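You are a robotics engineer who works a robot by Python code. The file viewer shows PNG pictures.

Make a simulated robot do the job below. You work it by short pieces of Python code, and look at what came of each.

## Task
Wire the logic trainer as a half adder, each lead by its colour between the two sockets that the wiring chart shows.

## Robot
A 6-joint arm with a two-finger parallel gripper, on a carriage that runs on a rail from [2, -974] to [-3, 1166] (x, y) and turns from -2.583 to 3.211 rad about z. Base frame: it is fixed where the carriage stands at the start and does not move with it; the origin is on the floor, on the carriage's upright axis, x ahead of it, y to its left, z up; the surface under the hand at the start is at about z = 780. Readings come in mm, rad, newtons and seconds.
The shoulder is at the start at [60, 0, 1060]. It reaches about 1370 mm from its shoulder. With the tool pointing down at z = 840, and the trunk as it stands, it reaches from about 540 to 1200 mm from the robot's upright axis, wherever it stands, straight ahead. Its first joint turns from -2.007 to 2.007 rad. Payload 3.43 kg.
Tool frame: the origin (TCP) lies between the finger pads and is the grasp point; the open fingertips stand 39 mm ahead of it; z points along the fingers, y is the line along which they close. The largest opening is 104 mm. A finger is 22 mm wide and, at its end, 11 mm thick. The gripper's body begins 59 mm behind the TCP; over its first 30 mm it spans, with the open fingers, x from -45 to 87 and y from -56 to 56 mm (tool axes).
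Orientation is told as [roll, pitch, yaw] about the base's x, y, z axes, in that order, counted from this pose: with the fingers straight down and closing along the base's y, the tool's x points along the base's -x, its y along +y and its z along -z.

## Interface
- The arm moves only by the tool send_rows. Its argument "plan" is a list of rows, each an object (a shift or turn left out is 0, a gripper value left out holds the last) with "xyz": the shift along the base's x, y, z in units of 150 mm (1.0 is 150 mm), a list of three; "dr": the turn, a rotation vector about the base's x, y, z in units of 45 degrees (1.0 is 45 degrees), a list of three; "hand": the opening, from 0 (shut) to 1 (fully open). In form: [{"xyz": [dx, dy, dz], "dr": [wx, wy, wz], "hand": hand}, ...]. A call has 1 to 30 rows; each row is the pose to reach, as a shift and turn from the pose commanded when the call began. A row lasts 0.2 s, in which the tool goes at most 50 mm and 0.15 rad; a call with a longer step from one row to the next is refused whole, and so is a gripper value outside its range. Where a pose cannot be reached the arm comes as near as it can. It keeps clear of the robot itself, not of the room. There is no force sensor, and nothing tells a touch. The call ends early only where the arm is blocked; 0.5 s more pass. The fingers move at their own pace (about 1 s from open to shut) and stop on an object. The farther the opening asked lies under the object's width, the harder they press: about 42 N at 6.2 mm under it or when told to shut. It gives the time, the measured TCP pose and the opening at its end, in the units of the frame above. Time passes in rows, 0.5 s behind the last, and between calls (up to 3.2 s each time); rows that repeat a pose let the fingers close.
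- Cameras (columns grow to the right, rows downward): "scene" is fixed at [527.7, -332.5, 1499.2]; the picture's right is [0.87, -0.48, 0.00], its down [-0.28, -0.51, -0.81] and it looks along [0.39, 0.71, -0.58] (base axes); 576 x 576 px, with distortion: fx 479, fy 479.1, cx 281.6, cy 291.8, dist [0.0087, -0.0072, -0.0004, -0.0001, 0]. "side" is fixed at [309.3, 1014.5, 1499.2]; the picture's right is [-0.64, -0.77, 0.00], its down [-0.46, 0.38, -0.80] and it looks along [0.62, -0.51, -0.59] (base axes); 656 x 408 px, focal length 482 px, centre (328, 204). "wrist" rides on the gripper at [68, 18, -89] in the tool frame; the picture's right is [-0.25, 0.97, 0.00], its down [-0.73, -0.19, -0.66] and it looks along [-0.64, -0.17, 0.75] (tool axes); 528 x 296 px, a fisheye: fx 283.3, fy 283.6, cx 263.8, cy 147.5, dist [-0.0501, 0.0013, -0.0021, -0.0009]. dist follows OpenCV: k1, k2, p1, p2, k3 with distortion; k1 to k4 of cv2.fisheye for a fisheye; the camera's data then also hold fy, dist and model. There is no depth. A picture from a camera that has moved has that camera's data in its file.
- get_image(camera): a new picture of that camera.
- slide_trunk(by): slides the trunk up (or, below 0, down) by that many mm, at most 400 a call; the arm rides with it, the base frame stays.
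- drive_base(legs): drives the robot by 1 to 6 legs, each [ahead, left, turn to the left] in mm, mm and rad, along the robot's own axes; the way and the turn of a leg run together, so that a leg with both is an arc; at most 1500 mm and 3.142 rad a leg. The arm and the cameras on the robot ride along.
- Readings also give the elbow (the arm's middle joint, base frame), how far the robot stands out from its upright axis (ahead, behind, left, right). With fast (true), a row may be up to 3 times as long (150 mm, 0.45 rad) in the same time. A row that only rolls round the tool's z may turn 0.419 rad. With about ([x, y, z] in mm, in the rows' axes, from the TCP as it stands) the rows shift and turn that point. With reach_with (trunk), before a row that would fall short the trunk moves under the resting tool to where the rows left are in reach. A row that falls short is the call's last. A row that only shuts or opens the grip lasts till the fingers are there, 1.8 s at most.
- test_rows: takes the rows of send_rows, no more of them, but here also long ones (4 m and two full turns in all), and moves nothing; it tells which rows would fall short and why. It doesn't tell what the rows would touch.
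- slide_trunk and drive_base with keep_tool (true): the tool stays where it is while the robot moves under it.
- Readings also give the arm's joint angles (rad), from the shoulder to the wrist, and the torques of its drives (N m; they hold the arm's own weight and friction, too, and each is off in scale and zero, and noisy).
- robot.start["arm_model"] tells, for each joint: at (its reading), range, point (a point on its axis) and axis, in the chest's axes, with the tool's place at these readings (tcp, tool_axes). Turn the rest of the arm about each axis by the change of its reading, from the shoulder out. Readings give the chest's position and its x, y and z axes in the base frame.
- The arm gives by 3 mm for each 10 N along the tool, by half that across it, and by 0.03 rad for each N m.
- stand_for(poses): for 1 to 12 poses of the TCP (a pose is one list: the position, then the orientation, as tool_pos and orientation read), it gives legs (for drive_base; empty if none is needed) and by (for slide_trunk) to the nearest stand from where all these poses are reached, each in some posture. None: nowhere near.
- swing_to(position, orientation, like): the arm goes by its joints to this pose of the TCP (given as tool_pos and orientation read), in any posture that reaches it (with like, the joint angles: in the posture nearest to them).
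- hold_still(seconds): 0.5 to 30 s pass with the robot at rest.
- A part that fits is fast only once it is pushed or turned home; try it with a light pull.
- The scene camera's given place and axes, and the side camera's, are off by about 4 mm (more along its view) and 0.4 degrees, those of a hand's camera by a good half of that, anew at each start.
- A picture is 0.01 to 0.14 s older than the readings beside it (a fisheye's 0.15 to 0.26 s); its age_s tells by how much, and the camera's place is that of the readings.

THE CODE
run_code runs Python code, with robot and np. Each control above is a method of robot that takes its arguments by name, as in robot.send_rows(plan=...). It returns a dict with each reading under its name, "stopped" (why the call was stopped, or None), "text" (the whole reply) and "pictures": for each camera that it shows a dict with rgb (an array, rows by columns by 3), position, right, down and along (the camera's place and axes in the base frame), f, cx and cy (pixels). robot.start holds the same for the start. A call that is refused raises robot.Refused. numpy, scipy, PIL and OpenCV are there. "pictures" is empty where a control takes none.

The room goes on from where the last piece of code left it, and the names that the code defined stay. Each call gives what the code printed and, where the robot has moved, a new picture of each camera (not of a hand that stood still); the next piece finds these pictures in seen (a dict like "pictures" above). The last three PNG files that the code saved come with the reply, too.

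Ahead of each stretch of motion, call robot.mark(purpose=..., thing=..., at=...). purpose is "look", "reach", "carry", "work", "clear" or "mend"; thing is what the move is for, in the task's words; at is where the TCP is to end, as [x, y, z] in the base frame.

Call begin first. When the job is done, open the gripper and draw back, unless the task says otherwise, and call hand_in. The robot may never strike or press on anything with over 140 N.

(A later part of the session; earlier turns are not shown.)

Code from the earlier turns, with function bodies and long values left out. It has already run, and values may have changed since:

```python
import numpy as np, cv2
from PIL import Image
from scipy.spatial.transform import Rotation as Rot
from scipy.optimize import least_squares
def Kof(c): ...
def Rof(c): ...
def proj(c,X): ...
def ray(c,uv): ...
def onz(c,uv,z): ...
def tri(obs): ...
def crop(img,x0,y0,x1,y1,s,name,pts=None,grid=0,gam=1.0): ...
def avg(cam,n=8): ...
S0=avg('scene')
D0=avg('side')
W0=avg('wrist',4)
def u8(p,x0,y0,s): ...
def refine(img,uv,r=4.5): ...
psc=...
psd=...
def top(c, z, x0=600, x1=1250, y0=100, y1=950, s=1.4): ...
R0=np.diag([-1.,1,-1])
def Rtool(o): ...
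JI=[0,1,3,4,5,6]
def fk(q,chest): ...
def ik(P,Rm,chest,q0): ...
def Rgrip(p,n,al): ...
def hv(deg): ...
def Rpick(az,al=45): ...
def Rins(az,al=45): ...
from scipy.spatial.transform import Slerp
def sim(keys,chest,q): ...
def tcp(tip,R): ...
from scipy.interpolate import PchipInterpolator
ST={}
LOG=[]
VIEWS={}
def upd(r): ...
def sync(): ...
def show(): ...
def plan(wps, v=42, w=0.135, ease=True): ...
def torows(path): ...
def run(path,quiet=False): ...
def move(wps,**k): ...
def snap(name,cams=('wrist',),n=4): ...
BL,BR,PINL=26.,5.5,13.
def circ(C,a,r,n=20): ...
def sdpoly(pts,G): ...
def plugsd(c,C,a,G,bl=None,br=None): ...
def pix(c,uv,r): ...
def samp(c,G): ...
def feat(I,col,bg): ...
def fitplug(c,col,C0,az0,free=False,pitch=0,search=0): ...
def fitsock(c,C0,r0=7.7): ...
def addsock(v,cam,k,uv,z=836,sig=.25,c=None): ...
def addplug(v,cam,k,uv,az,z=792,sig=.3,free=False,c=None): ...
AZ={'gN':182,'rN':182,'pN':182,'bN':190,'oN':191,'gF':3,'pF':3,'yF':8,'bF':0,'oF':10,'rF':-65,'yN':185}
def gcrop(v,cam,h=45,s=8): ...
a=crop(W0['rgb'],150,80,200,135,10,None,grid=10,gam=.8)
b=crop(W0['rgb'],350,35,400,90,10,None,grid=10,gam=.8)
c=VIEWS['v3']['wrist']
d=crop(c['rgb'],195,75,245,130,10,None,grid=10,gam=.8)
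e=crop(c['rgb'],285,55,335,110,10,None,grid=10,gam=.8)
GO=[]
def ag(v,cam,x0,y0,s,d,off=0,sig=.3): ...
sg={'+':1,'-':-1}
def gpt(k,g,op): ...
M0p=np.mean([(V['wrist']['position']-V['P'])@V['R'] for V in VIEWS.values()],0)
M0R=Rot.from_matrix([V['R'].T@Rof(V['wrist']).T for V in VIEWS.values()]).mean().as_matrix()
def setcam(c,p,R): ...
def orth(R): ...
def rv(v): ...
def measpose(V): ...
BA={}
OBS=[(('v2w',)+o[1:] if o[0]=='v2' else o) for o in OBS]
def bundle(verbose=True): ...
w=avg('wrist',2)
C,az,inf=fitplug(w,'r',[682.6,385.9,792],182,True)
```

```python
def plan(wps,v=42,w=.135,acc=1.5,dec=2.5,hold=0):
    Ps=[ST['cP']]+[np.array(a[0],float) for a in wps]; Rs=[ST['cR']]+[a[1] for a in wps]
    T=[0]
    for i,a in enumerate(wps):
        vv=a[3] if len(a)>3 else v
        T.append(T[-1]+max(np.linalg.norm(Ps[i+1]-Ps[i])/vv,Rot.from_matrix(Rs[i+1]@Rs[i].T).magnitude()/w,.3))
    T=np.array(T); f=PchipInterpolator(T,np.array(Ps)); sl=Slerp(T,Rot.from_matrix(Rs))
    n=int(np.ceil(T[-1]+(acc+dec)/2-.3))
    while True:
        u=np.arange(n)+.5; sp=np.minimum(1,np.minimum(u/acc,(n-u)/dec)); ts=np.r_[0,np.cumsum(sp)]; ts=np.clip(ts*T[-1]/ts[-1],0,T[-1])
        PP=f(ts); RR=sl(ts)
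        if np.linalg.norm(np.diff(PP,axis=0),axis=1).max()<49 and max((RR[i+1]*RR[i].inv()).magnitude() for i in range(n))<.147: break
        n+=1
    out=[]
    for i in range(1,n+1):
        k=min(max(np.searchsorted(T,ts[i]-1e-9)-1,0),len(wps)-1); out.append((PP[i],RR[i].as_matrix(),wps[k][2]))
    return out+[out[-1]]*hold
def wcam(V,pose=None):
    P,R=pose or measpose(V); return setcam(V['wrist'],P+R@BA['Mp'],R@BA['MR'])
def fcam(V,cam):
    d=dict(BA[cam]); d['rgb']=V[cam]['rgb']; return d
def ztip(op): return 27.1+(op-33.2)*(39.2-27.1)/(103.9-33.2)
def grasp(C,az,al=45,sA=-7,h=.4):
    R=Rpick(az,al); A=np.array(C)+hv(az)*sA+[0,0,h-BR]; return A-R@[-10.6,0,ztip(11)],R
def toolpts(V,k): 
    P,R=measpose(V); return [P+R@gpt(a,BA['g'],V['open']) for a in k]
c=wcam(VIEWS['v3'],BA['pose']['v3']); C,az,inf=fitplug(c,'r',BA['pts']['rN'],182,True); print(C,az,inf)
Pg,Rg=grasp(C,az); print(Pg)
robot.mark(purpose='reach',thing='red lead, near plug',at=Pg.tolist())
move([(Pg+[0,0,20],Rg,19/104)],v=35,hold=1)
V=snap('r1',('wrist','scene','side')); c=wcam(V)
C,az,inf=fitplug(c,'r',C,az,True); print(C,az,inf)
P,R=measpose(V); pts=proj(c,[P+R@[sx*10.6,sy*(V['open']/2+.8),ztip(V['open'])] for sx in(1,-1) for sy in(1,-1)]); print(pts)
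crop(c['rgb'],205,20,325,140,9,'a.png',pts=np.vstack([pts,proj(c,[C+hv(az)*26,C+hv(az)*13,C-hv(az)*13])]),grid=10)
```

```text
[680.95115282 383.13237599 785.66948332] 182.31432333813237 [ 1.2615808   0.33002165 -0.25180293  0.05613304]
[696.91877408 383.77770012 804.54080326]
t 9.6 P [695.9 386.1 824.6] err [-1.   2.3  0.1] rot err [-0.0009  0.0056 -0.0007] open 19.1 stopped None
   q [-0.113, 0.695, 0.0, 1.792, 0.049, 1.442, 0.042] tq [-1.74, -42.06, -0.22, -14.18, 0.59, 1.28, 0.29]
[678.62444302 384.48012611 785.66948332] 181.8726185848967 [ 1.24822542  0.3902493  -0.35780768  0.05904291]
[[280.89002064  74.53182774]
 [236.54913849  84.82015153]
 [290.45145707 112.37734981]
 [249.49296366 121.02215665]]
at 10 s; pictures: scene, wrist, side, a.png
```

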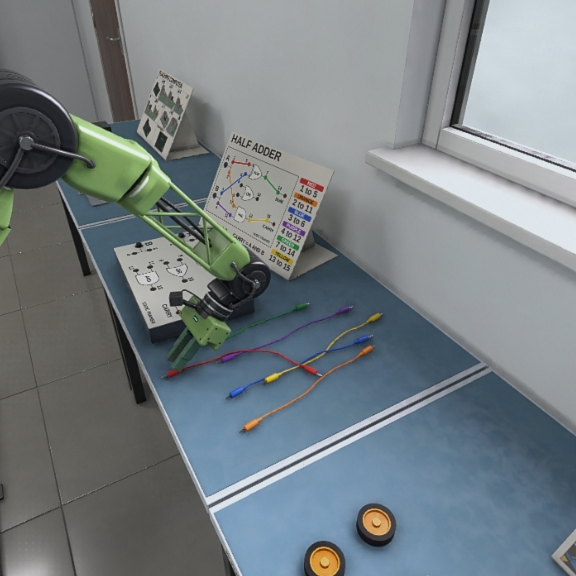

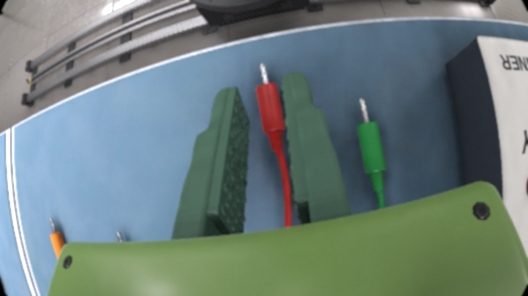

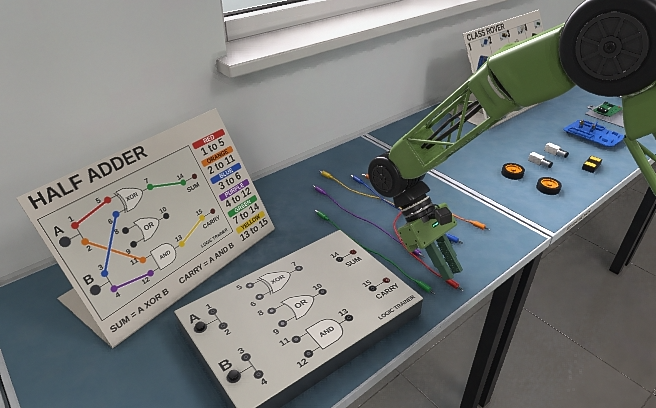

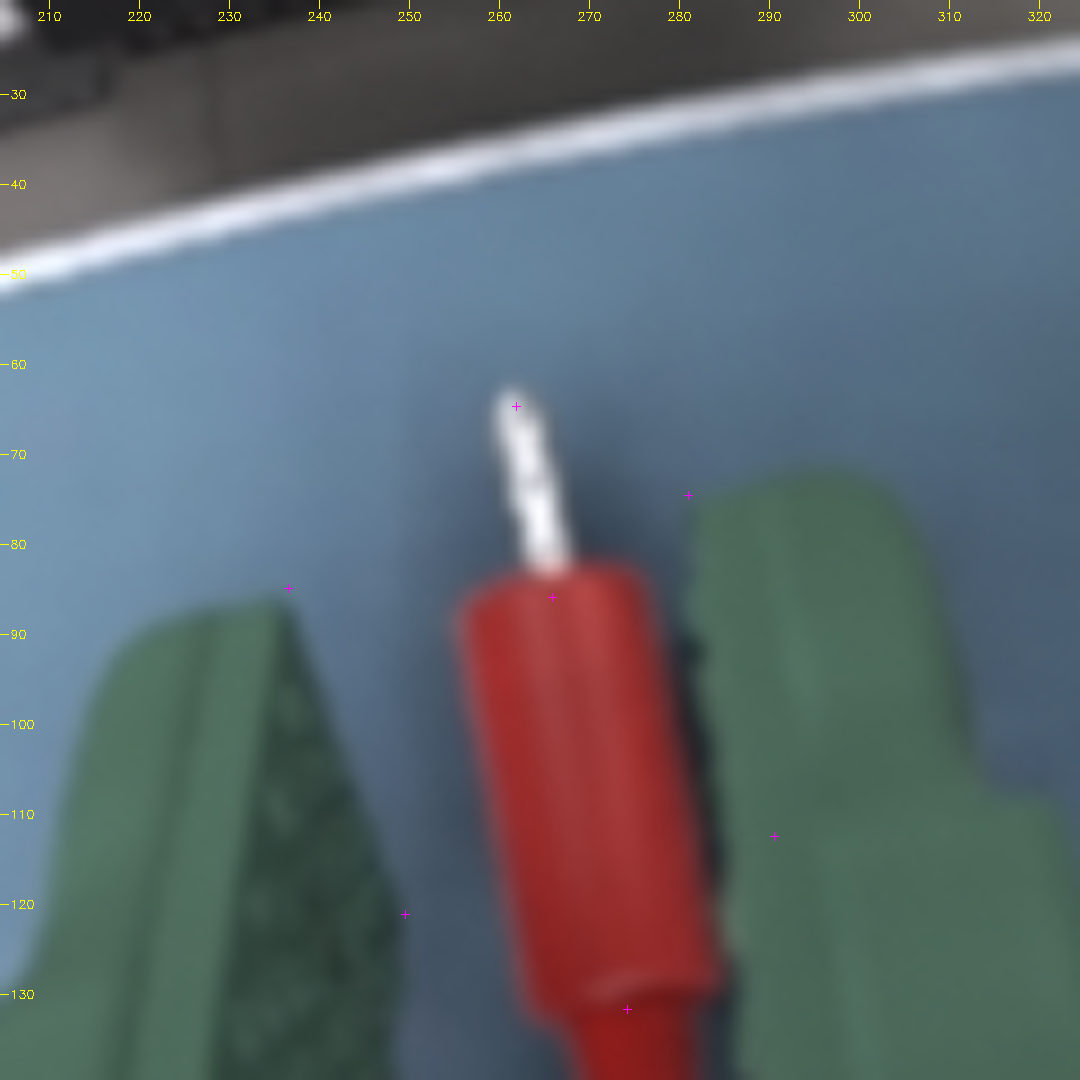

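```python
for k,l in zip(['v0','v1','v2','v3','r1'],LOG):
    V=VIEWS[k]; c=V['wrist']; R2=orth(Rof(c).T)@M0R.T; P2=c['position']-R2@M0p
    q=np.array(l['joint angles'])[JI]; p,R,_=fk(q,np.zeros(3)); Cc=np.array(l['chest axes']).T
    print(k,'tcp',V['P'],'cam',np.round(P2-V['P'],1),'fk',np.round(Cc@p-V['P'],1),'chest',l['chest position'],'rot cam',np.round(Rot.from_matrix(R2@V['R'].T).as_rotvec()*1e3,1),'rot fk',np.round(Rot.from_matrix(Cc@R@V['R'].T).as_rotvec()*1e3,1))
V=VIEWS['r1']; c=wcam(V)
for k in ['rN','gN']:
    addplug('r1','wrist',k,proj(c,BA['pts'][k])[0],182,z=BA['zp'],c=c,free=True); print(BA['pts'][k])
def addscrews(v,cam,name=None):
    V=VIEWS[v]; c=fcam(V,cam); P,R=measpose(V); g=c['rgb'][...,1]; got=[]
    d=(c['position']-P)@R; d/=np.linalg.norm(d)
    ks=(['F+l','F-l','F+h','F-h'] if d[0]>.3 else [])+(['S++l','S++h','S-+l','S-+h'] if d[1]>.3 else [])+(['S+-l','S+-h','S--l','S--h'] if d[1]<-.3 else [])
    for k in ks:
        u0=proj(c,P+R@gpt(k,BA['g'],0))[0]; G=pix(c,u0[None],3); 
        if len(G)<30: continue
        I=samp(c,G); F=I[:,1]; bg=np.median(I,0)
        if not(bg[1]>bg[0]*1.1 and bg[1]>bg[2]*1.25): continue
        def res(p): return p[3]+p[4]*(G[:,0]-u0[0])+p[5]*(G[:,1]-u0[1])-p[2]*np.exp(-((G-p[:2])**2).sum(1)/(2*.8**2))-F
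        s=least_squares(res,[*u0,40,bg[1],0,0],loss='soft_l1',f_scale=4)
        if s.x[2]>20 and np.linalg.norm(s.x[:2]-u0)<1.5 and np.median(np.abs(s.fun))<s.x[2]*.08:
            GO.append((v,cam,k,s.x[:2],.3)); got.append((k,np.round(s.x[:2]-u0,2).tolist()))
    print(v,cam,got)
addscrews('r1','scene'); addscrews('r1','side')
bundle()
```

```text
v0 tcp [ 985.2  -80.  1110.7] cam [-0.8 -1.7  0. ] fk [-2.0000e-01 -6.0000e-01 -1.0603e+03] chest [-0.4, 1.0, 1060.3] rot cam [-0.4  0.5  1.5] rot fk [ 0.  -0.7  1.2]
v1 tcp [ 983.4  220.  1110.7] cam [0.5 0.9 0. ] fk [    1.3  -304.5 -1060.4] chest [-2.0, 305.8, 1059.8] rot cam [-0.4  0.4 -0.2] rot fk [-1.   1.4  1.2]
v2 tcp [ 769.1  387.9 1139.6] cam [ 0.8 -0.6 -0.2] fk [    1.1  -306.2 -1059.7] chest [-1.8, 305.9, 1059.8] rot cam [-0.3  0.5 -1.5] rot fk [ 1.5 -0.3 -1.5]
v3 tcp [769.8 388.  889.6] cam [-0.6  1.4 -0. ] fk [ 5.000e-01 -3.058e+02 -8.109e+02] chest [-0.1, 305.8, 813.1] rot cam [ 0.1 -1.4 -0. ] rot fk [ 1.9 -2.5  0.2]
r1 tcp [695.9 386.1 824.6] cam [ 0.3 -0.4  0.3] fk [   1.8 -306.  -812.3] chest [-0.1, 305.8, 813.0] rot cam [-0.9 -0.6  0.4] rot fk [ 0.9 -2.6  0.9]
r1 wrist rN [678.6 384.5 785.7] 181.9 [ 1.82 -4.47] [ 1.25  0.39 -0.36  0.06]
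[680.90340743 383.13658127 785.66948332]
r1 wrist gN [707.7 435.4 785.7] 182.0 [ 2.16 -4.6 ] [ 1.44  0.29 -0.18  0.04]
[709.96514841 433.82280454 785.66948332]
r1 scene [('F-h', [0.99, 0.19])]
r1 side [('F+h', [-0.07, -0.41])]
v0 scene rms 0.14 ; v0 side rms 0.09 ; v2w wrist rms 0.04 ; v3 wrist rms 0.16 ; v0 wrist rms 0.47 ; v1 wrist rms 0.14 ; r1 wrist rms 0.12 ; v1 scene rms 0.28 ; v1 side rms 0.22 ; v2 scene rms 0.12 ; v2 side rms 0.20 ; v3 side rms 0.19 ; v3 scene rms 0.09 ; r1 scene rms 0.04 ; r1 side rms 0.16 ; 
cams [0.7, -2.3, -0.5, -6.0, 1.8, -7.6, -1.8, 2.8, -2.4, 2.2, 2.3, -2.6, -0.6, -1.1, -0.3, -1.9, -0.6, -0.5] 
 sd [1.3, 0.9, 0.9, 0.8, 1.1, 1.4, 1.4, 1.5, 1.3, 1.4, 1.1, 1.4, 0.3, 0.3, 0.6, 1.3, 1.7, 1.5]
poses {'r1': [1.2, -0.8, -0.2, -0.3, -0.5, -0.1], 'v0': [-0.0, -0.2, -0.3, 0.2, -0.5, -0.4], 'v1': [-0.0, 0.1, -0.3, -0.1, 0.9, 0.2], 'v2': [-0.3, 0.5, 0.3, -0.4, -0.5, 0.1], 'v2w': [4.8, -1.5, -2.1, -3.6, -19.7, -1.3], 'v3': [-0.4, 0.2, 0.7, 0.5, 0.2, 0.7]}
g [24.3, 47.0, -68.0, -92.4, 15.0, 55.6, -78.5, -102.9, 10.6, 0.8, 39.2, 27.0]
zs 829.3 zp 785.8 [0.74 0.73 0.9  0.81 0.68 0.63]
{1: [884.5, 808.6], 10: [796.8, 627.1], 11: [741.1, 729.5], 12: [705.1, 731.0], 13: [718.8, 630.5], 14: [843.2, 545.1], 15: [743.5, 549.1], 2: [844.7, 810.2], 3: [764.6, 813.6], 4: [724.8, 815.3], 5: [897.0, 723.1], 6: [861.0, 724.4], 7: [874.6, 623.9], 8: [819.1, 726.2], 9: [783.1, 727.7], 'bF': [1080.0, 276.3], 'bN': [768.7, 272.5], 'gF': [1020.3, 446.2], 'gN': [709.1, 434.5], 'oF': [1065.9, 243.6], 'oN': [759.1, 187.6], 'pF': [1105.6, 384.3], 'pN': [793.9, 369.0], 'rN': [680.0, 383.7], 'yF': [1152.3, 324.8]}
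at 10 s; pictures: none, as the robot has not moved
```

```python
def measpose(V):
    c=V['wrist']; R2=orth(Rof(c).T)@M0R.T; R=Rot.from_matrix([V['R'],R2]).mean().as_matrix()
    return .5*V['P']+.5*(c['position']-R@M0p),R
def ztip(op): return float(np.interp(op,[0,11,19.1,33.2,103.9],[20.4,22.6,24.2,27.05,39.2]))
def goto_rel(V,Pw,Rw,pose=None):
    # command that brings the measured pose of view V to (Pw,Rw)
    P,R=pose or measpose(V); return ST['cP']+(Pw-P), (Rw@R.T)@ST['cR']
V=VIEWS['r1']; c=wcam(V); C,az,inf=fitplug(c,'r',C,az,True); print(C,az)
Pg,Rg=grasp(C,az); Pc,Rc=goto_rel(V,Pg,Rg); print(Pg,Pc,ST['cP'])
run(plan([(Pc,Rc,None)],v=12)+[(Pc,Rc,0.)]*2)
V=snap('r2',('wrist','scene','side')); c=wcam(V); P,R=measpose(V); print(P)
pts=proj(c,[P+R@[sx*10.6,sy*(V['open']/2+.8),ztip(V['open'])] for sx in(1,-1) for sy in(1,-1)])
crop(c['rgb'],205,20,325,140,9,'a.png',pts=np.vstack([pts,proj(c,[C+hv(az)*26,C+hv(az)*13,C-hv(az)*13])]),grid=10)
```

```text
[678.71050654 384.32143098 785.66948332] 181.87172732367006
[694.18752581 384.82721115 804.04542845] [695.08683138 382.69891398 803.82982958] [696.91877408 383.77770012 824.54080326]
t 11.6 P [693.7 384.8 803.6] err [-1.4  2.1 -0.2] rot err [0.0008 0.0039 0.0007] open 11.6 stopped None
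   q [-0.112, 0.714, 0.0, 1.81, 0.052, 1.401, 0.042] tq [-1.22, -41.86, 0.03, -14.49, 0.62, 1.4, 0.23]
[693.95006733 384.7817542  803.98989126]
at 12 s; pictures: scene, wrist, side, a.png
```

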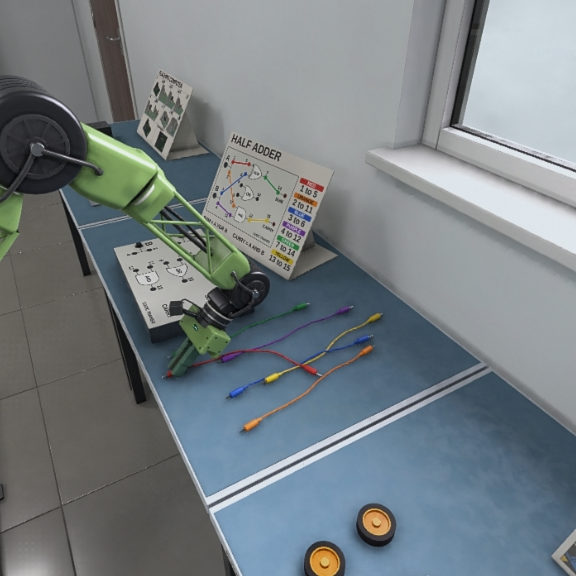

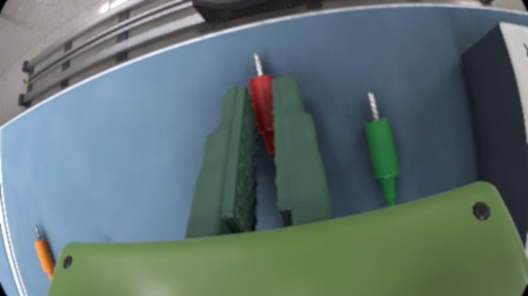

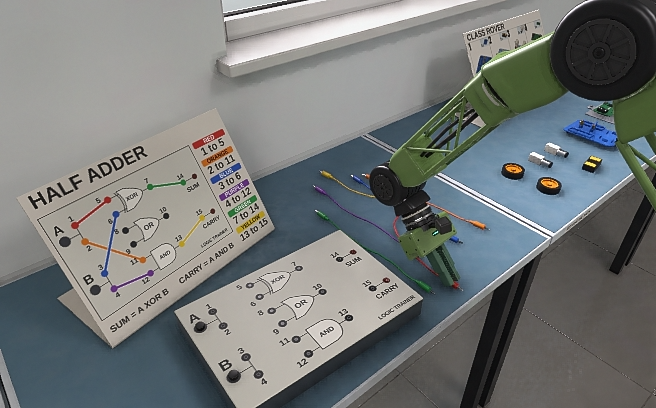

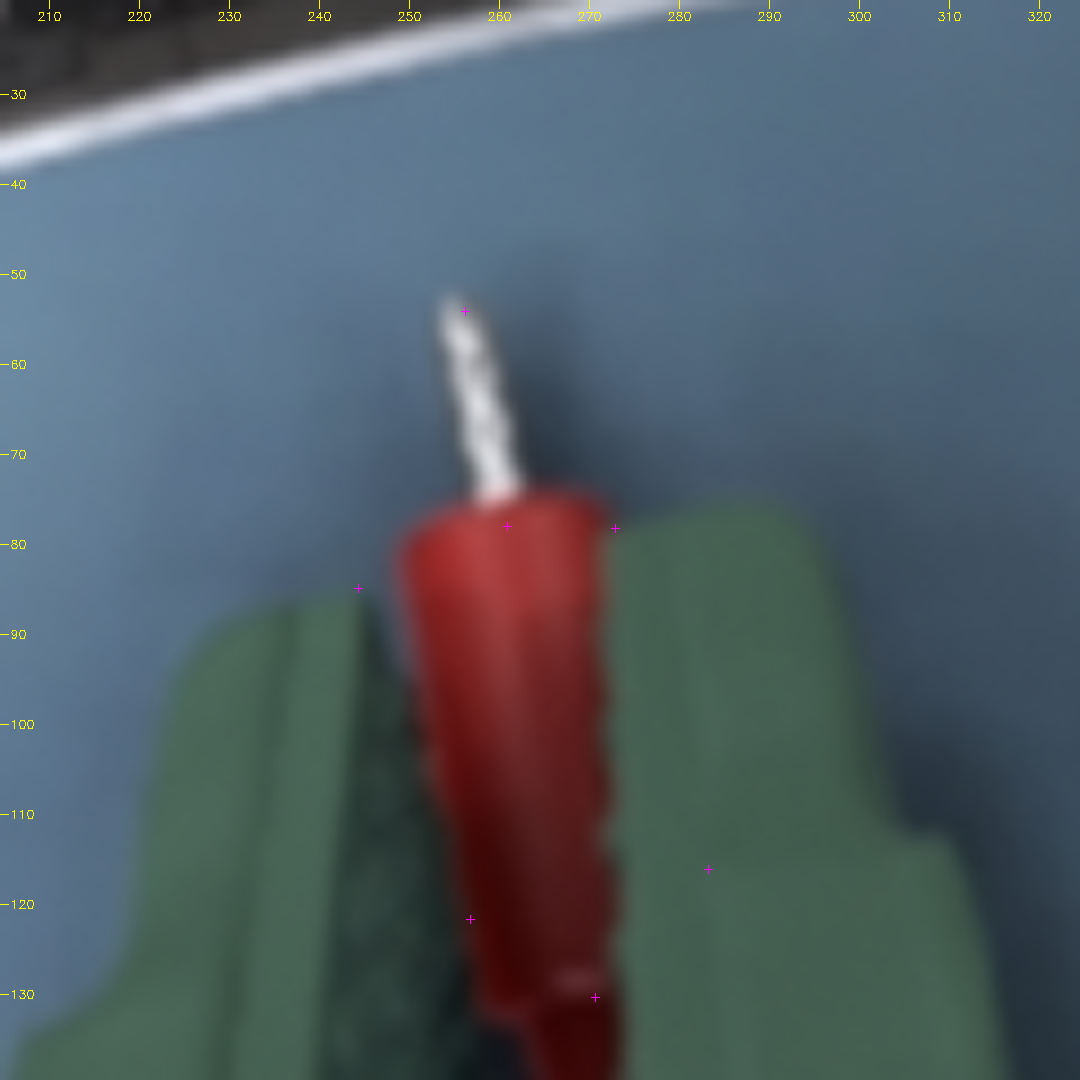

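```python
BR=5.9
V=VIEWS['r2']; P,R=measpose(V)
HELD={'C':(C-P)@R,'a':hv(az)@R,'col':'r'}; print(HELD)
def inspose(k,azi,dz=0,H=None):
    # tool pose with the held plug upright and its body's front dz above socket k
    H=H or HELD; a=H['a'].copy(); a[1]=0; al=np.degrees(np.arctan2(a[0],a[2])); R=Rins(azi,al)
    return BA['pts'][k]+[0,0,dz]-R@(H['C']+H['a']*13),R
Pi,Ri=inspose(1,0); print(Pi)
robot.mark(purpose='carry',thing='red lead, first plug to socket 1',at=Pi.tolist())
move([(ST['cP']+[12,-3,45],ST['cR'],None,25),((800,350,1030),Rpick(181,65),None),((815,420,1150),Rpick(180,85),None),((775,520,1175),Rpick(180,100),None)],v=36,hold=1)
V=snap('r3',('wrist','scene','side'))
a=crop(V['scene']['rgb'],100,130,400,450,3,'a.png'); b=crop(V['side']['rgb'],230,0,530,330,3,'b.png')
crop(V['wrist']['rgb'],205,20,325,140,8,'c.png',pts=proj(wcam(V),[measpose(V)[0]+measpose(V)[1]@(HELD['C']+HELD['a']*s) for s in(26,13,-13)]),grid=10)
```

```text
{'C': array([-2.15484813,  0.04221095, 23.73706607]), 'a': array([0.70766612, 0.00153763, 0.70654532]), 'col': 'r'}
[866.15542802 808.49180765 857.51201904]
t 15.0 P [ 808.   456.7 1166.7] err [ 33.  -63.3  -8.3] rot err [-0.0002  0.1625  0.002 ] open 11.6 stopped None
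   q [-0.204, 0.384, 0.0, 1.407, -0.002, 1.339, 0.199] tq [-1.44, -32.42, -0.47, -22.64, 0.51, -0.01, 0.21]
at 18 s; pictures: scene, wrist, side, a.png, b.png, c.png
```

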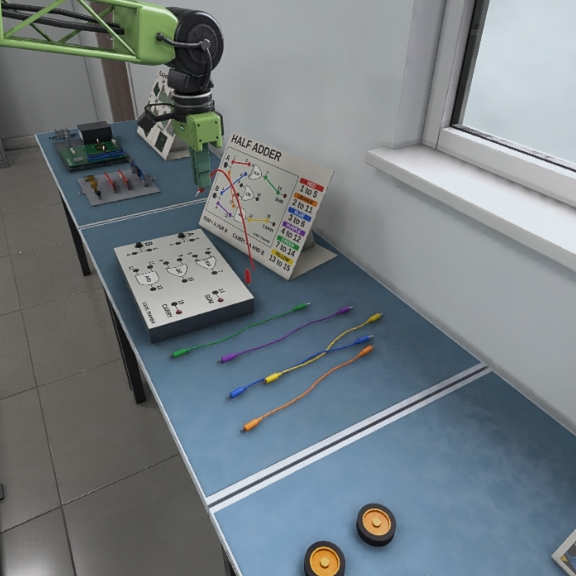

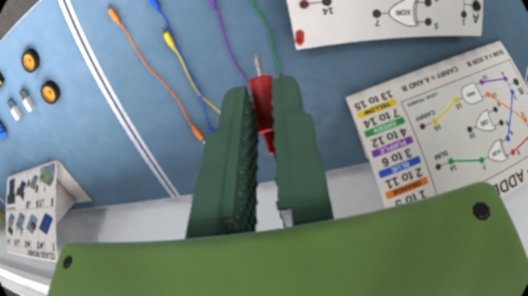

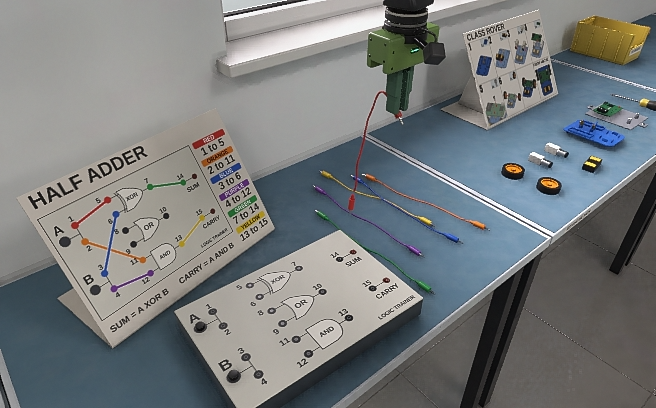

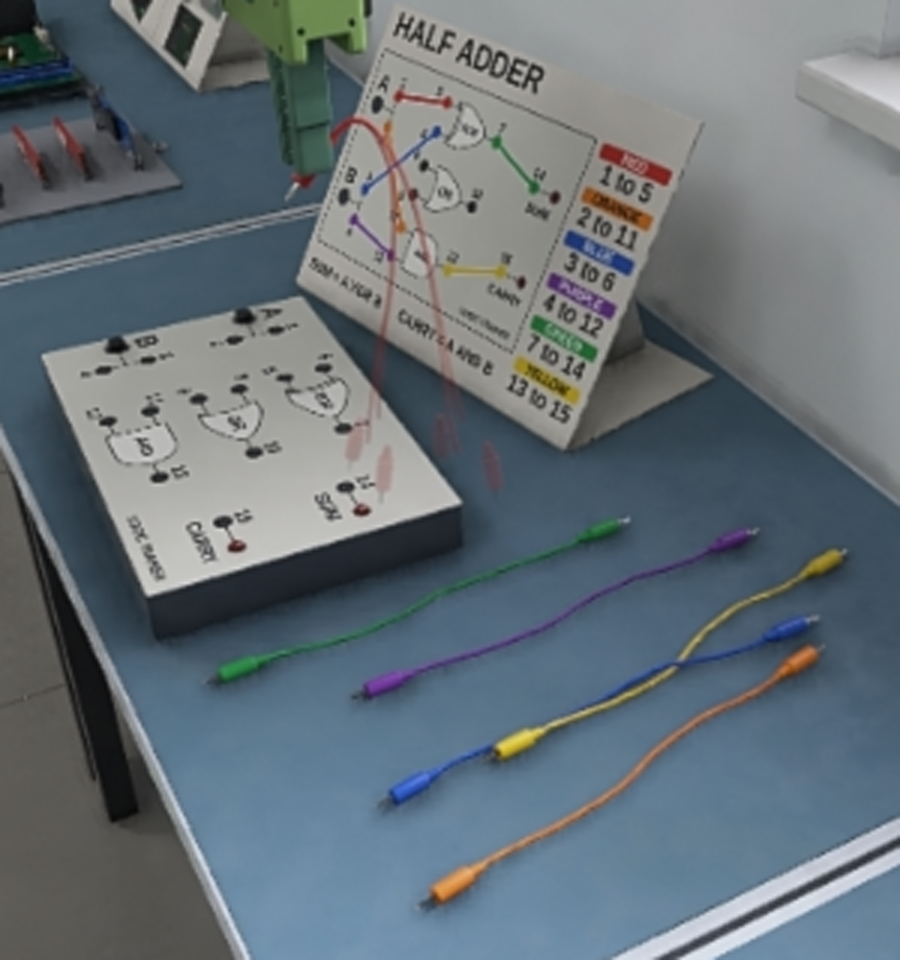

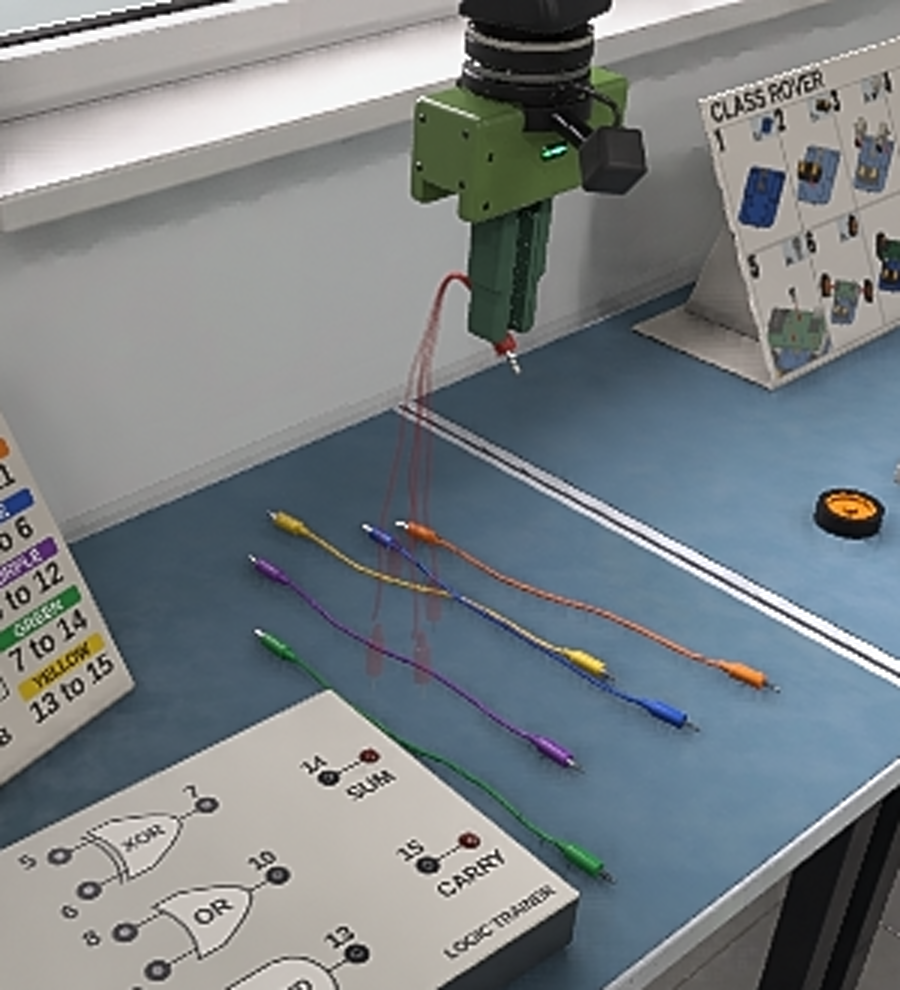

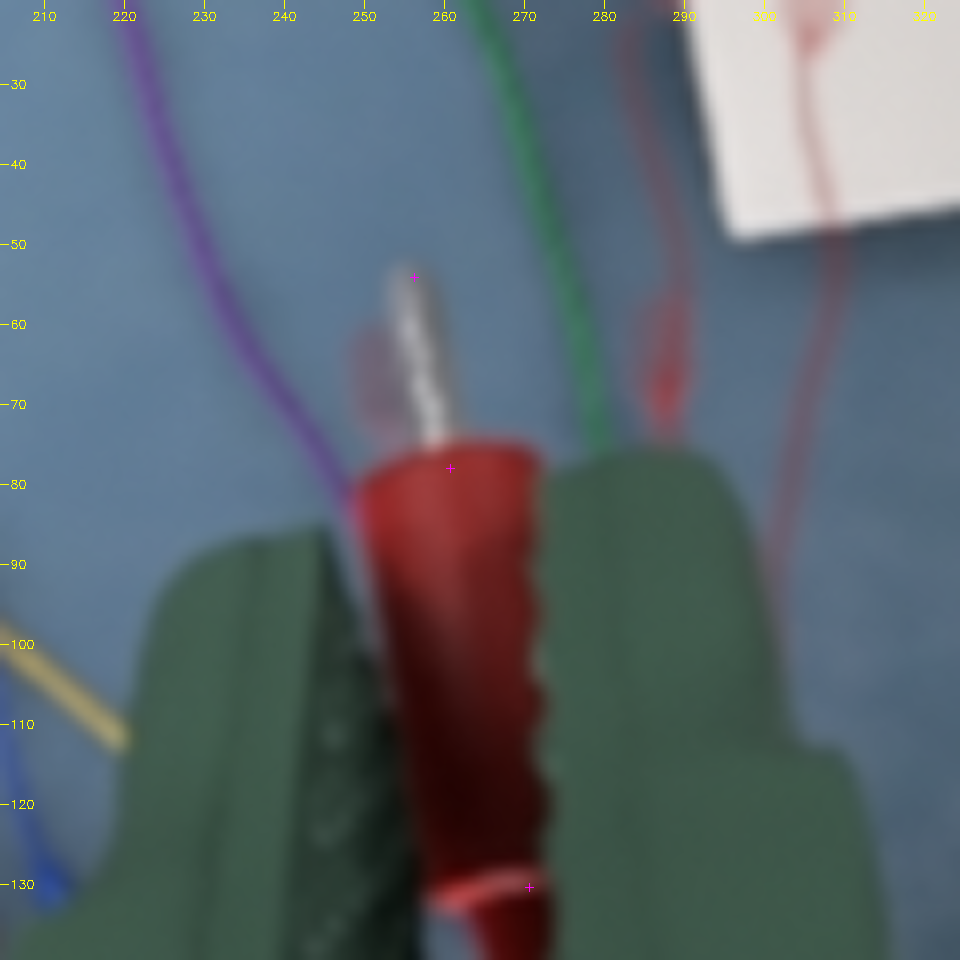

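```python
print(ST['r']['text']); print({k:v for k,v in ST['r'].items() if k not in('pictures','text')})
print([l['t'] for l in LOG])
```

```text
t: 15.0
tool_pos: [808.0, 456.7, 1166.7]
orientation: [0.0, -0.012, 0.002]
opening: 11.6
joint angles: [-0.204, 0.384, 0.0, 1.407, -0.002, 1.339, 0.199]
joint torques: [-1.44, -32.42, -0.47, -22.64, 0.51, -0.01, 0.21]
elbow: [354.6, 364.0, 1435.3]
out of reach, approached as far as the arm can: row 14 (row 14: the arm would meet the robot's body; short by 4.0 mm and 0.017 rad)
joints allow a turn about the tool's z of: [2.793, -3.142]
trunk travel left (down, up): [-425.0, 565.0]
robot x, y, heading: [0.7, 306.8, -0.007]
stands out: [859.0, 303.0, 1092.0, 1510.0]
chest position: [-0.2, 305.8, 813.0]
chest axes: [[1.0, -0.0041, 0.0001], [0.0041, 1.0, 0.0], [-0.0001, 0.0, 1.0]]
{'stopped': None, 't': 15.0, 'tool_pos': [808.0, 456.7, 1166.7], 'orientation': [0.0, -0.012, 0.002], 'opening': 11.6, 'joint angles': [-0.204, 0.384, 0.0, 1.407, -0.002, 1.339, 0.199], 'joint torques': [-1.44, -32.42, -0.47, -22.64, 0.51, -0.01, 0.21], 'elbow': [354.6, 364.0, 1435.3], 'out of reach, approached as far as the arm can': "row 14 (row 14: the arm would meet the robot's body; short by 4.0 mm and 0.017 rad)", "joints allow a turn about the tool's z of": [2.793, -3.142], 'trunk travel left (down, up)': [-425.0, 565.0], 'robot x, y, heading': [0.7, 306.8, -0.007], 'stands out': [859.0, 303.0, 1092.0, 1510.0], 'chest position': [-0.2, 305.8, 813.0], 'chest axes': [[1.0, -0.0041, 0.0001], [0.0041, 1.0, 0.0], [-0.0001, 0.0, 1.0]]}
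[0.0, 2.5, 4.4, 8.0, 9.6, 11.6, 15.0]
at 18 s; pictures: none, as the robot has not moved
```

```python
sync()
def run(path,quiet=False,test=True):
    if test and len(path)<=30:
        t=robot.test_rows(plan=torows(path))
        if 'short' in t['text'] and 'no row' not in t['text'].lower() and not ST.get('oktext',lambda s:False)(t['text']): print('TEST:',t['text']); raise RuntimeError('path not reachable')
    while path:
        part,path=path[:30],path[30:]
        r=robot.send_rows(plan=torows(part)); upd(r)
        ST['cP']=part[-1][0].copy(); ST['cR']=part[-1][1].copy()
        if r['stopped'] or any('reach' in k for k in r):
            print(r['text']); sync(); raise RuntimeError('ended early')
    if not quiet: show()
    return r
def one(cam): return robot.get_image(camera=cam)['pictures'][cam]
for i in range(3):
    s=one('scene'); d=one('side'); out=[]
    for c,cam,box in((s,'scene',(200,230,290,305)),(d,'side',(320,150,420,235))):
        I=c['rgb'].astype(float); ref=(S0 if cam=='scene' else D0)['rgb']; m=(I[...,0]>1.6*I[...,1])&(I[...,0]>1.6*I[...,2])&(I[...,0]>90)&~(ref[...,0]>1.3*ref[...,1])
        m=cv2.erode(m.astype(np.uint8),np.ones((3,3),np.uint8)); ys,xs=np.nonzero(m[box[1]:box[3],box[0]:box[2]])
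        out.append((BA[cam],np.array([xs.mean()+box[0],ys.mean()+box[1]])))
    print(tri(out))
Pi,Ri=inspose(1,0)
wps=[((800,560,1120),Rpick(180,98),None),((815,680,1010),Rpick(180,115),None),(Pi+[-25,-15,60],Ri,None)]
path=plan(wps,v=30,hold=1); print(len(path)); print(robot.test_rows(plan=torows(path)))
```

```text
(array([853.60910784, 482.11853945, 890.97547751]), [array([ 3.42, -4.32]), array([3.73, 4.76])])
(array([889.09831336, 440.8944591 , 915.48436172]), [array([-1.92,  2.5 ]), array([-1.89, -2.68])])
(array([859.1670257 , 437.97969188, 886.9868225 ]), [array([-1.83,  2.21]), array([-1.81, -2.38])])
17
{'stopped': None, 'text': "would fall short: row 1, 2, 3, 4, 5, 6, 7, 8, 9, 10, 11, 12, 13, 14, 15, 16, 17 (row 1: the arm would meet the robot's body; short by 10.0 mm and 0.017 rad; no clear posture reaches the last pose from here; with reach_with the robot looks for a place from which the rows are in reach)", 'would fall short': "row 1, 2, 3, 4, 5, 6, 7, 8, 9, 10, 11, 12, 13, 14, 15, 16, 17 (row 1: the arm would meet the robot's body; short by 10.0 mm and 0.017 rad; no clear posture reaches the last pose from here; with reach_with the robot looks for a place from which the rows are in reach)", 'pictures': {}}
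at 24 s; pictures: scene, wrist, side
```

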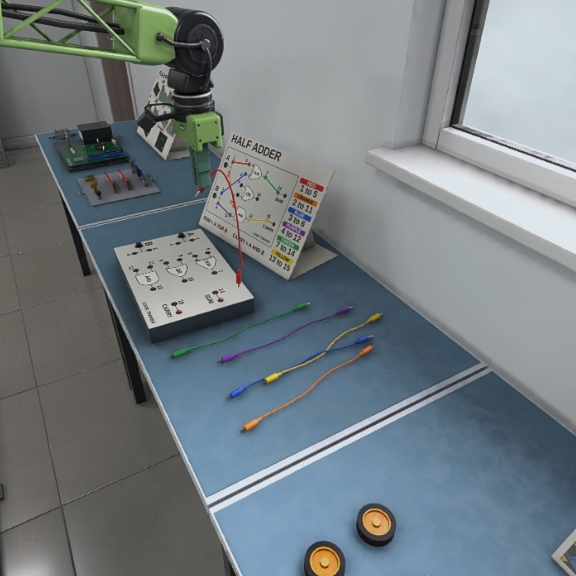

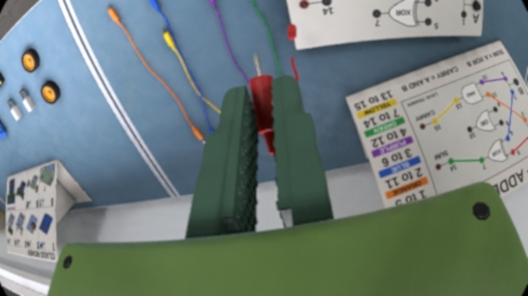

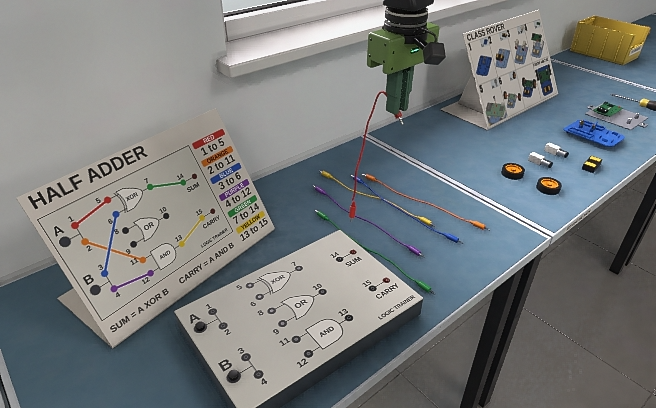

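```python
CH=np.array([0,305.8,812.])
def qof(P,R,ch=None):
    q,e=ik(np.array(P,float),R,CH if ch is None else ch,np.array(ST['r']['joint angles'])[JI]); return np.round(q,2)
def probe(L):
    t=robot.test_rows(plan=torows([(np.array(P,float),R,None) for P,R in L])); print([np.round(L[-1][0]).tolist()],qof(*L[-1]),t['text'][:330])
cP,cR=ST['cP'],ST['cR']
probe([(cP,cR)]); probe([(cP+[20,0,0],cR)]); probe([(cP+[0,0,-50],cR)]); probe([(cP+[0,100,0],cR)]); probe([(cP+[50,100,-50],cR)])
probe([(cP+[50,100,-50],cR),(Pi+[0,0,50],cR)])
probe([(cP+[50,100,-50],cR),(Pi+[0,0,50],cR),(Pi+[0,0,50],Ri)])
probe([(cP+[50,100,-50],cR),(Pi+[0,0,50],cR),(Pi,Ri)])
```

```text
[[808.0, 457.0, 1167.0]] [-0.2   0.38  1.4  -0.    1.34  0.2 ] every row is in reach
[[828.0, 457.0, 1167.0]] [-0.19  0.41  1.35 -0.    1.36  0.19] every row is in reach
[[808.0, 457.0, 1117.0]] [-0.2   0.4   1.49 -0.    1.24  0.2 ] every row is in reach
[[808.0, 557.0, 1167.0]] [-0.32  0.42  1.34 -0.    1.37  0.32] would fall short: row 1 (row 1: the arm would meet the robot's body; short by 100.0 mm and 0.0 rad; the last pose is in reach with the trunk moved by 150.0 mm; with reach_with the robot looks for a place from which the rows are in reach)
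[[858.0, 557.0, 1117.0]] [-0.31  0.51  1.3  -0.    1.33  0.3 ] would fall short: row 1 (row 1: the arm would meet the robot's body; short by 122.0 mm and 0.0 rad; the last pose is in reach with the trunk moved by 100.0 mm; with reach_with the robot looks for a place from which the rows are in reach)
[[866.0, 808.0, 908.0]] [-0.56  0.77  1.25 -0.01  1.12  0.56] would fall short: row 1, 2 (row 1: the arm would meet the robot's body; short by 122.0 mm and 0.0 rad; no clear posture reaches the last pose from here; with reach_with the robot looks for a place from which the rows are in reach)
[[866.0, 808.0, 908.0]] [-0.65  0.65  1.66 -4.39 -0.47  4.85] would fall short: row 1, 2, 3 (row 1: the arm would meet the robot's body; short by 122.0 mm and 0.0 rad; no clear posture reaches the last pose from here; with reach_with the robot looks for a place from which the rows are in reach)
[[866.0, 808.0, 858.0]] [-0.66  0.69  1.7   4.88  0.45 -4.4 ] would fall short: row 1, 2, 3 (row 1: the arm would meet the robot's body; short by 122.0 mm and 0.0 rad; no clear posture reaches the last pose from here; with reach_with the robot looks for a place from which the rows are in reach)
at 29 s; pictures: scene, wrist, side
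```

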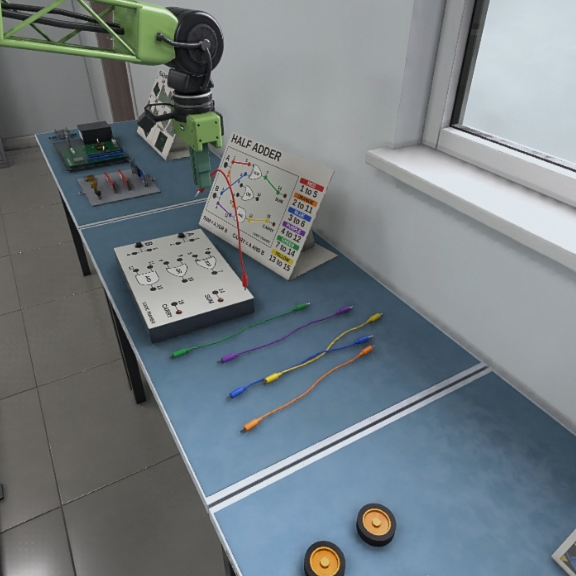

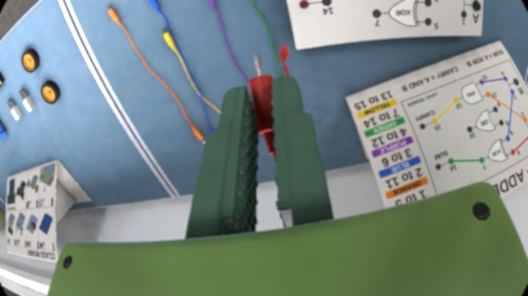

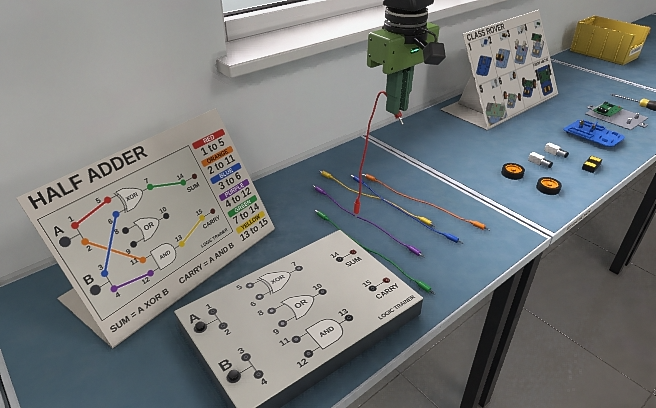

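```python
def rz(a): return rv([0,0,a])
def polar(a,r=822,z=1167): return np.array([r*np.cos(a),305.8+r*np.sin(a),z])
for a in (-.3,-.6,-.9): probe([(polar(0.),cR),(polar(a/2),rz(a/2)@cR),(polar(a),rz(a)@cR)])
for r_,z in ((900,1000),(700,950),(1000,900)):
    probe([(polar(0.,r_,z),cR),(polar(.3,r_,z),cR)]); probe([(polar(0.,r_,z),cR),(polar(.3,r_,z),cR),(polar(.6,r_,z),cR)])
def pose6(P,R): return [float(x) for x in P]+[float(x) for x in Rot.from_matrix(R@R0.T).as_euler('xyz')]
for L in ([pose6(Pi,Ri)],[pose6(Pi,Ri),pose6(cP,cR)],[pose6(Pi,Ri),pose6(cP,cR),pose6(*inspose(4,0)),pose6(*grasp([759,187,786],191)),pose6(*grasp([800,580,835],-90)),pose6(*inspose(12,90))]):
    print(robot.stand_for(poses=L)['text'])
```

```text
[[785.0, 63.0, 1167.0]] [ 0.32  0.39  1.4   0.    1.35 -0.03] would fall short: row 3 (row 3: the arm would meet the robot's body; short by 88.0 mm and 0.105 rad; the last pose is in reach with the trunk moved by 100.0 mm; with reach_with the robot looks for a place from which the rows are in reach)
[[678.0, -158.0, 1167.0]] [ 0.64  0.4   1.38  0.    1.35 -0.05] would fall short: row 2, 3 (row 2: the arm would meet the robot's body; short by 89.0 mm and 0.105 rad; no clear posture reaches the last pose from here; with reach_with the robot looks for a place from which the rows are in reach)
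[[511.0, -338.0, 1167.0]] [ 0.96  0.42  1.34  0.    1.37 -0.06] would fall short: row 2, 3 (row 2: the arm would meet the robot's body; short by 210.0 mm and 0.262 rad; no clear posture reaches the last pose from here; with reach_with the robot looks for a place from which the rows are in reach)
[[860.0, 572.0, 1000.0]] [-0.32  0.56  1.46 -0.    1.11  0.32] would fall short: row 2 (row 2: the arm would meet the robot's body; short by 104.0 mm and 0.0 rad; the last pose is in reach with the trunk moved by 150.0 mm; with reach_with the robot looks for a place from which the rows are in reach)
[[743.0, 814.0, 1000.0]] [-0.64  0.57  1.44 -0.01  1.12  0.64] would fall short: row 2, 3 (row 2: the arm would meet the robot's body; short by 104.0 mm and 0.0 rad; no clear posture reaches the last pose from here; with reach_with the robot looks for a place from which the rows are in reach)
[[669.0, 513.0, 950.0]] [-0.33  0.34  1.99 -0.01  0.8   0.33] would fall short: row 2 (row 2: the arm would meet the robot's body; short by 83.0 mm and 0.0 rad; the last pose is in reach with the trunk moved by 150.0 mm; with reach_with the robot looks for a place from which the rows are in reach)
[[578.0, 701.0, 950.0]] [-0.65  0.35  1.97 -0.01  0.81  0.66] would fall short: row 2, 3 (row 2: the arm would meet the robot's body; short by 83.0 mm and 0.0 rad; no clear posture reaches the last pose from here; with reach_with the robot looks for a place from which the rows are in reach)
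[[955.0, 601.0, 900.0]] [-0.32  0.76  1.28 -0.    1.09  0.32] would fall short: row 2 (row 2: the arm would meet the robot's body; short by 112.0 mm and 0.0 rad; the last pose is in reach with the trunk moved by 150.0 mm; with reach_with the robot looks for a place from which the rows are in reach)
[[825.0, 870.0, 900.0]] [-0.64  0.77  1.25 -0.01  1.11  0.64] would fall short: row 2, 3 (row 2: the arm would meet the robot's body; short by 112.0 mm and 0.0 rad; no clear posture reaches the last pose from here; with reach_with the robot looks for a place from which the rows are in reach)
legs: [[0.0, 0.0, 0.524]]
by: 0.0
legs: [[0.0, 68.0, 0.0], [0.0, 0.0, 0.262]]
by: 100.0
legs: None
by: None
at 30 s; pictures: scene, wrist, side
```

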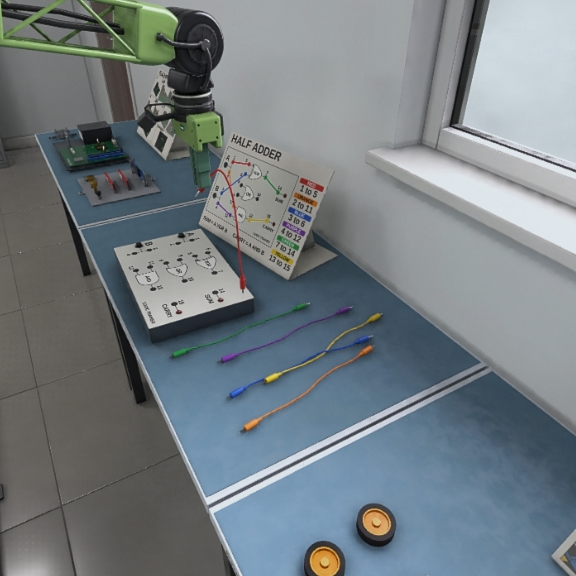

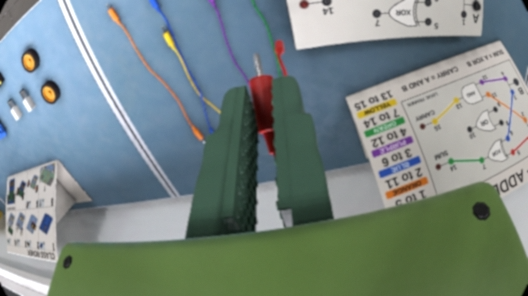

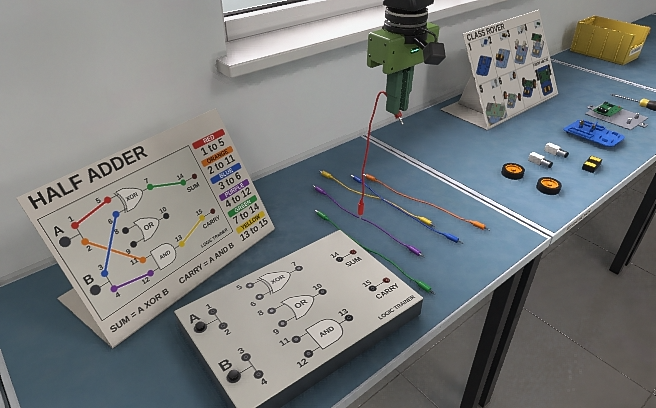

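```python
import re
for a in (.21,.24,.28,.34,.38,.42,.46,.5,.55,.8,1.2,-.24,-.38,-.46,-.55):
    P=polar(a,900,1000); t=robot.test_rows(plan=torows([(polar(0,900,1000),cR,None),(P,rz(a/2)@cR,None)]))['text']; print(a,qof(P,cR)[0],t[60:190])
for a in (.4,.5,.6,.8):
    print(a,robot.stand_for(poses=[pose6(polar(a,900,1000),cR),pose6(polar(-a,900,1000),cR)])['text'].replace('\n',' '))
```

```text
0.21 -0.23 's body; short by 22.0 mm and 0.017 rad; the last pose is in reach with the trunk moved by 100.0 mm; with reach_with the robot loo
0.24 -0.26 's body; short by 49.0 mm and 0.017 rad; the last pose is in reach with the trunk moved by 100.0 mm; with reach_with the robot loo
0.28 -0.3 's body; short by 84.0 mm and 0.035 rad; the last pose is in reach with the trunk moved by 100.0 mm; with reach_with the robot loo
0.34 -0.36 's body; short by 139.0 mm and 0.07 rad; the last pose is in reach with the trunk moved by 150.0 mm; with reach_with the robot loo
0.38 -0.41 's body; short by 175.0 mm and 0.105 rad; no clear posture reaches the last pose from here; with reach_with the robot looks for a 
0.42 -0.45 's body; short by 210.0 mm and 0.122 rad; no clear posture reaches the last pose from here; with reach_with the robot looks for a 
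0.46 -0.49 's body; short by 244.0 mm and 0.14 rad; no clear posture reaches the last pose from here; with reach_with the robot looks for a p
0.5 -0.54 's body; short by 279.0 mm and 0.157 rad; no clear posture reaches the last pose from here; with reach_with the robot looks for a 
0.55 -0.59 's body; short by 323.0 mm and 0.175 rad; no clear posture reaches the last pose from here; with reach_with the robot looks for a 
0.8 -0.85 's body; short by 532.0 mm and 0.314 rad; no clear posture reaches the last pose from here; with reach_with the robot looks for a 
1.2 -1.27 's body; short by 837.0 mm and 0.489 rad; the last pose is in reach with the trunk moved by 150.0 mm; with reach_with the robot lo
-0.24 0.26 's body; short by 43.0 mm and 0.017 rad; the last pose is in reach with the trunk moved by 100.0 mm; with reach_with the robot loo
-0.38 0.41 's body; short by 167.0 mm and 0.105 rad; no clear posture reaches the last pose from here; with reach_with the robot looks for a 
-0.46 0.49 's body; short by 236.0 mm and 0.122 rad; no clear posture reaches the last pose from here; with reach_with the robot looks for a 
-0.55 0.59 's body; short by 314.0 mm and 0.175 rad; no clear posture reaches the last pose from here; with reach_with the robot looks for a 
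0.4 legs: None by: None
0.5 legs: [[1.3, -143.9, 0.0], [0.0, 0.0, -0.524]] by: 300.0
0.6 legs: [[0.0, 0.0, -0.524]] by: 200.0
0.8 legs: [[0.0, 0.0, 0.524]] by: 100.0
at 30 s; pictures: scene, wrist, side
```

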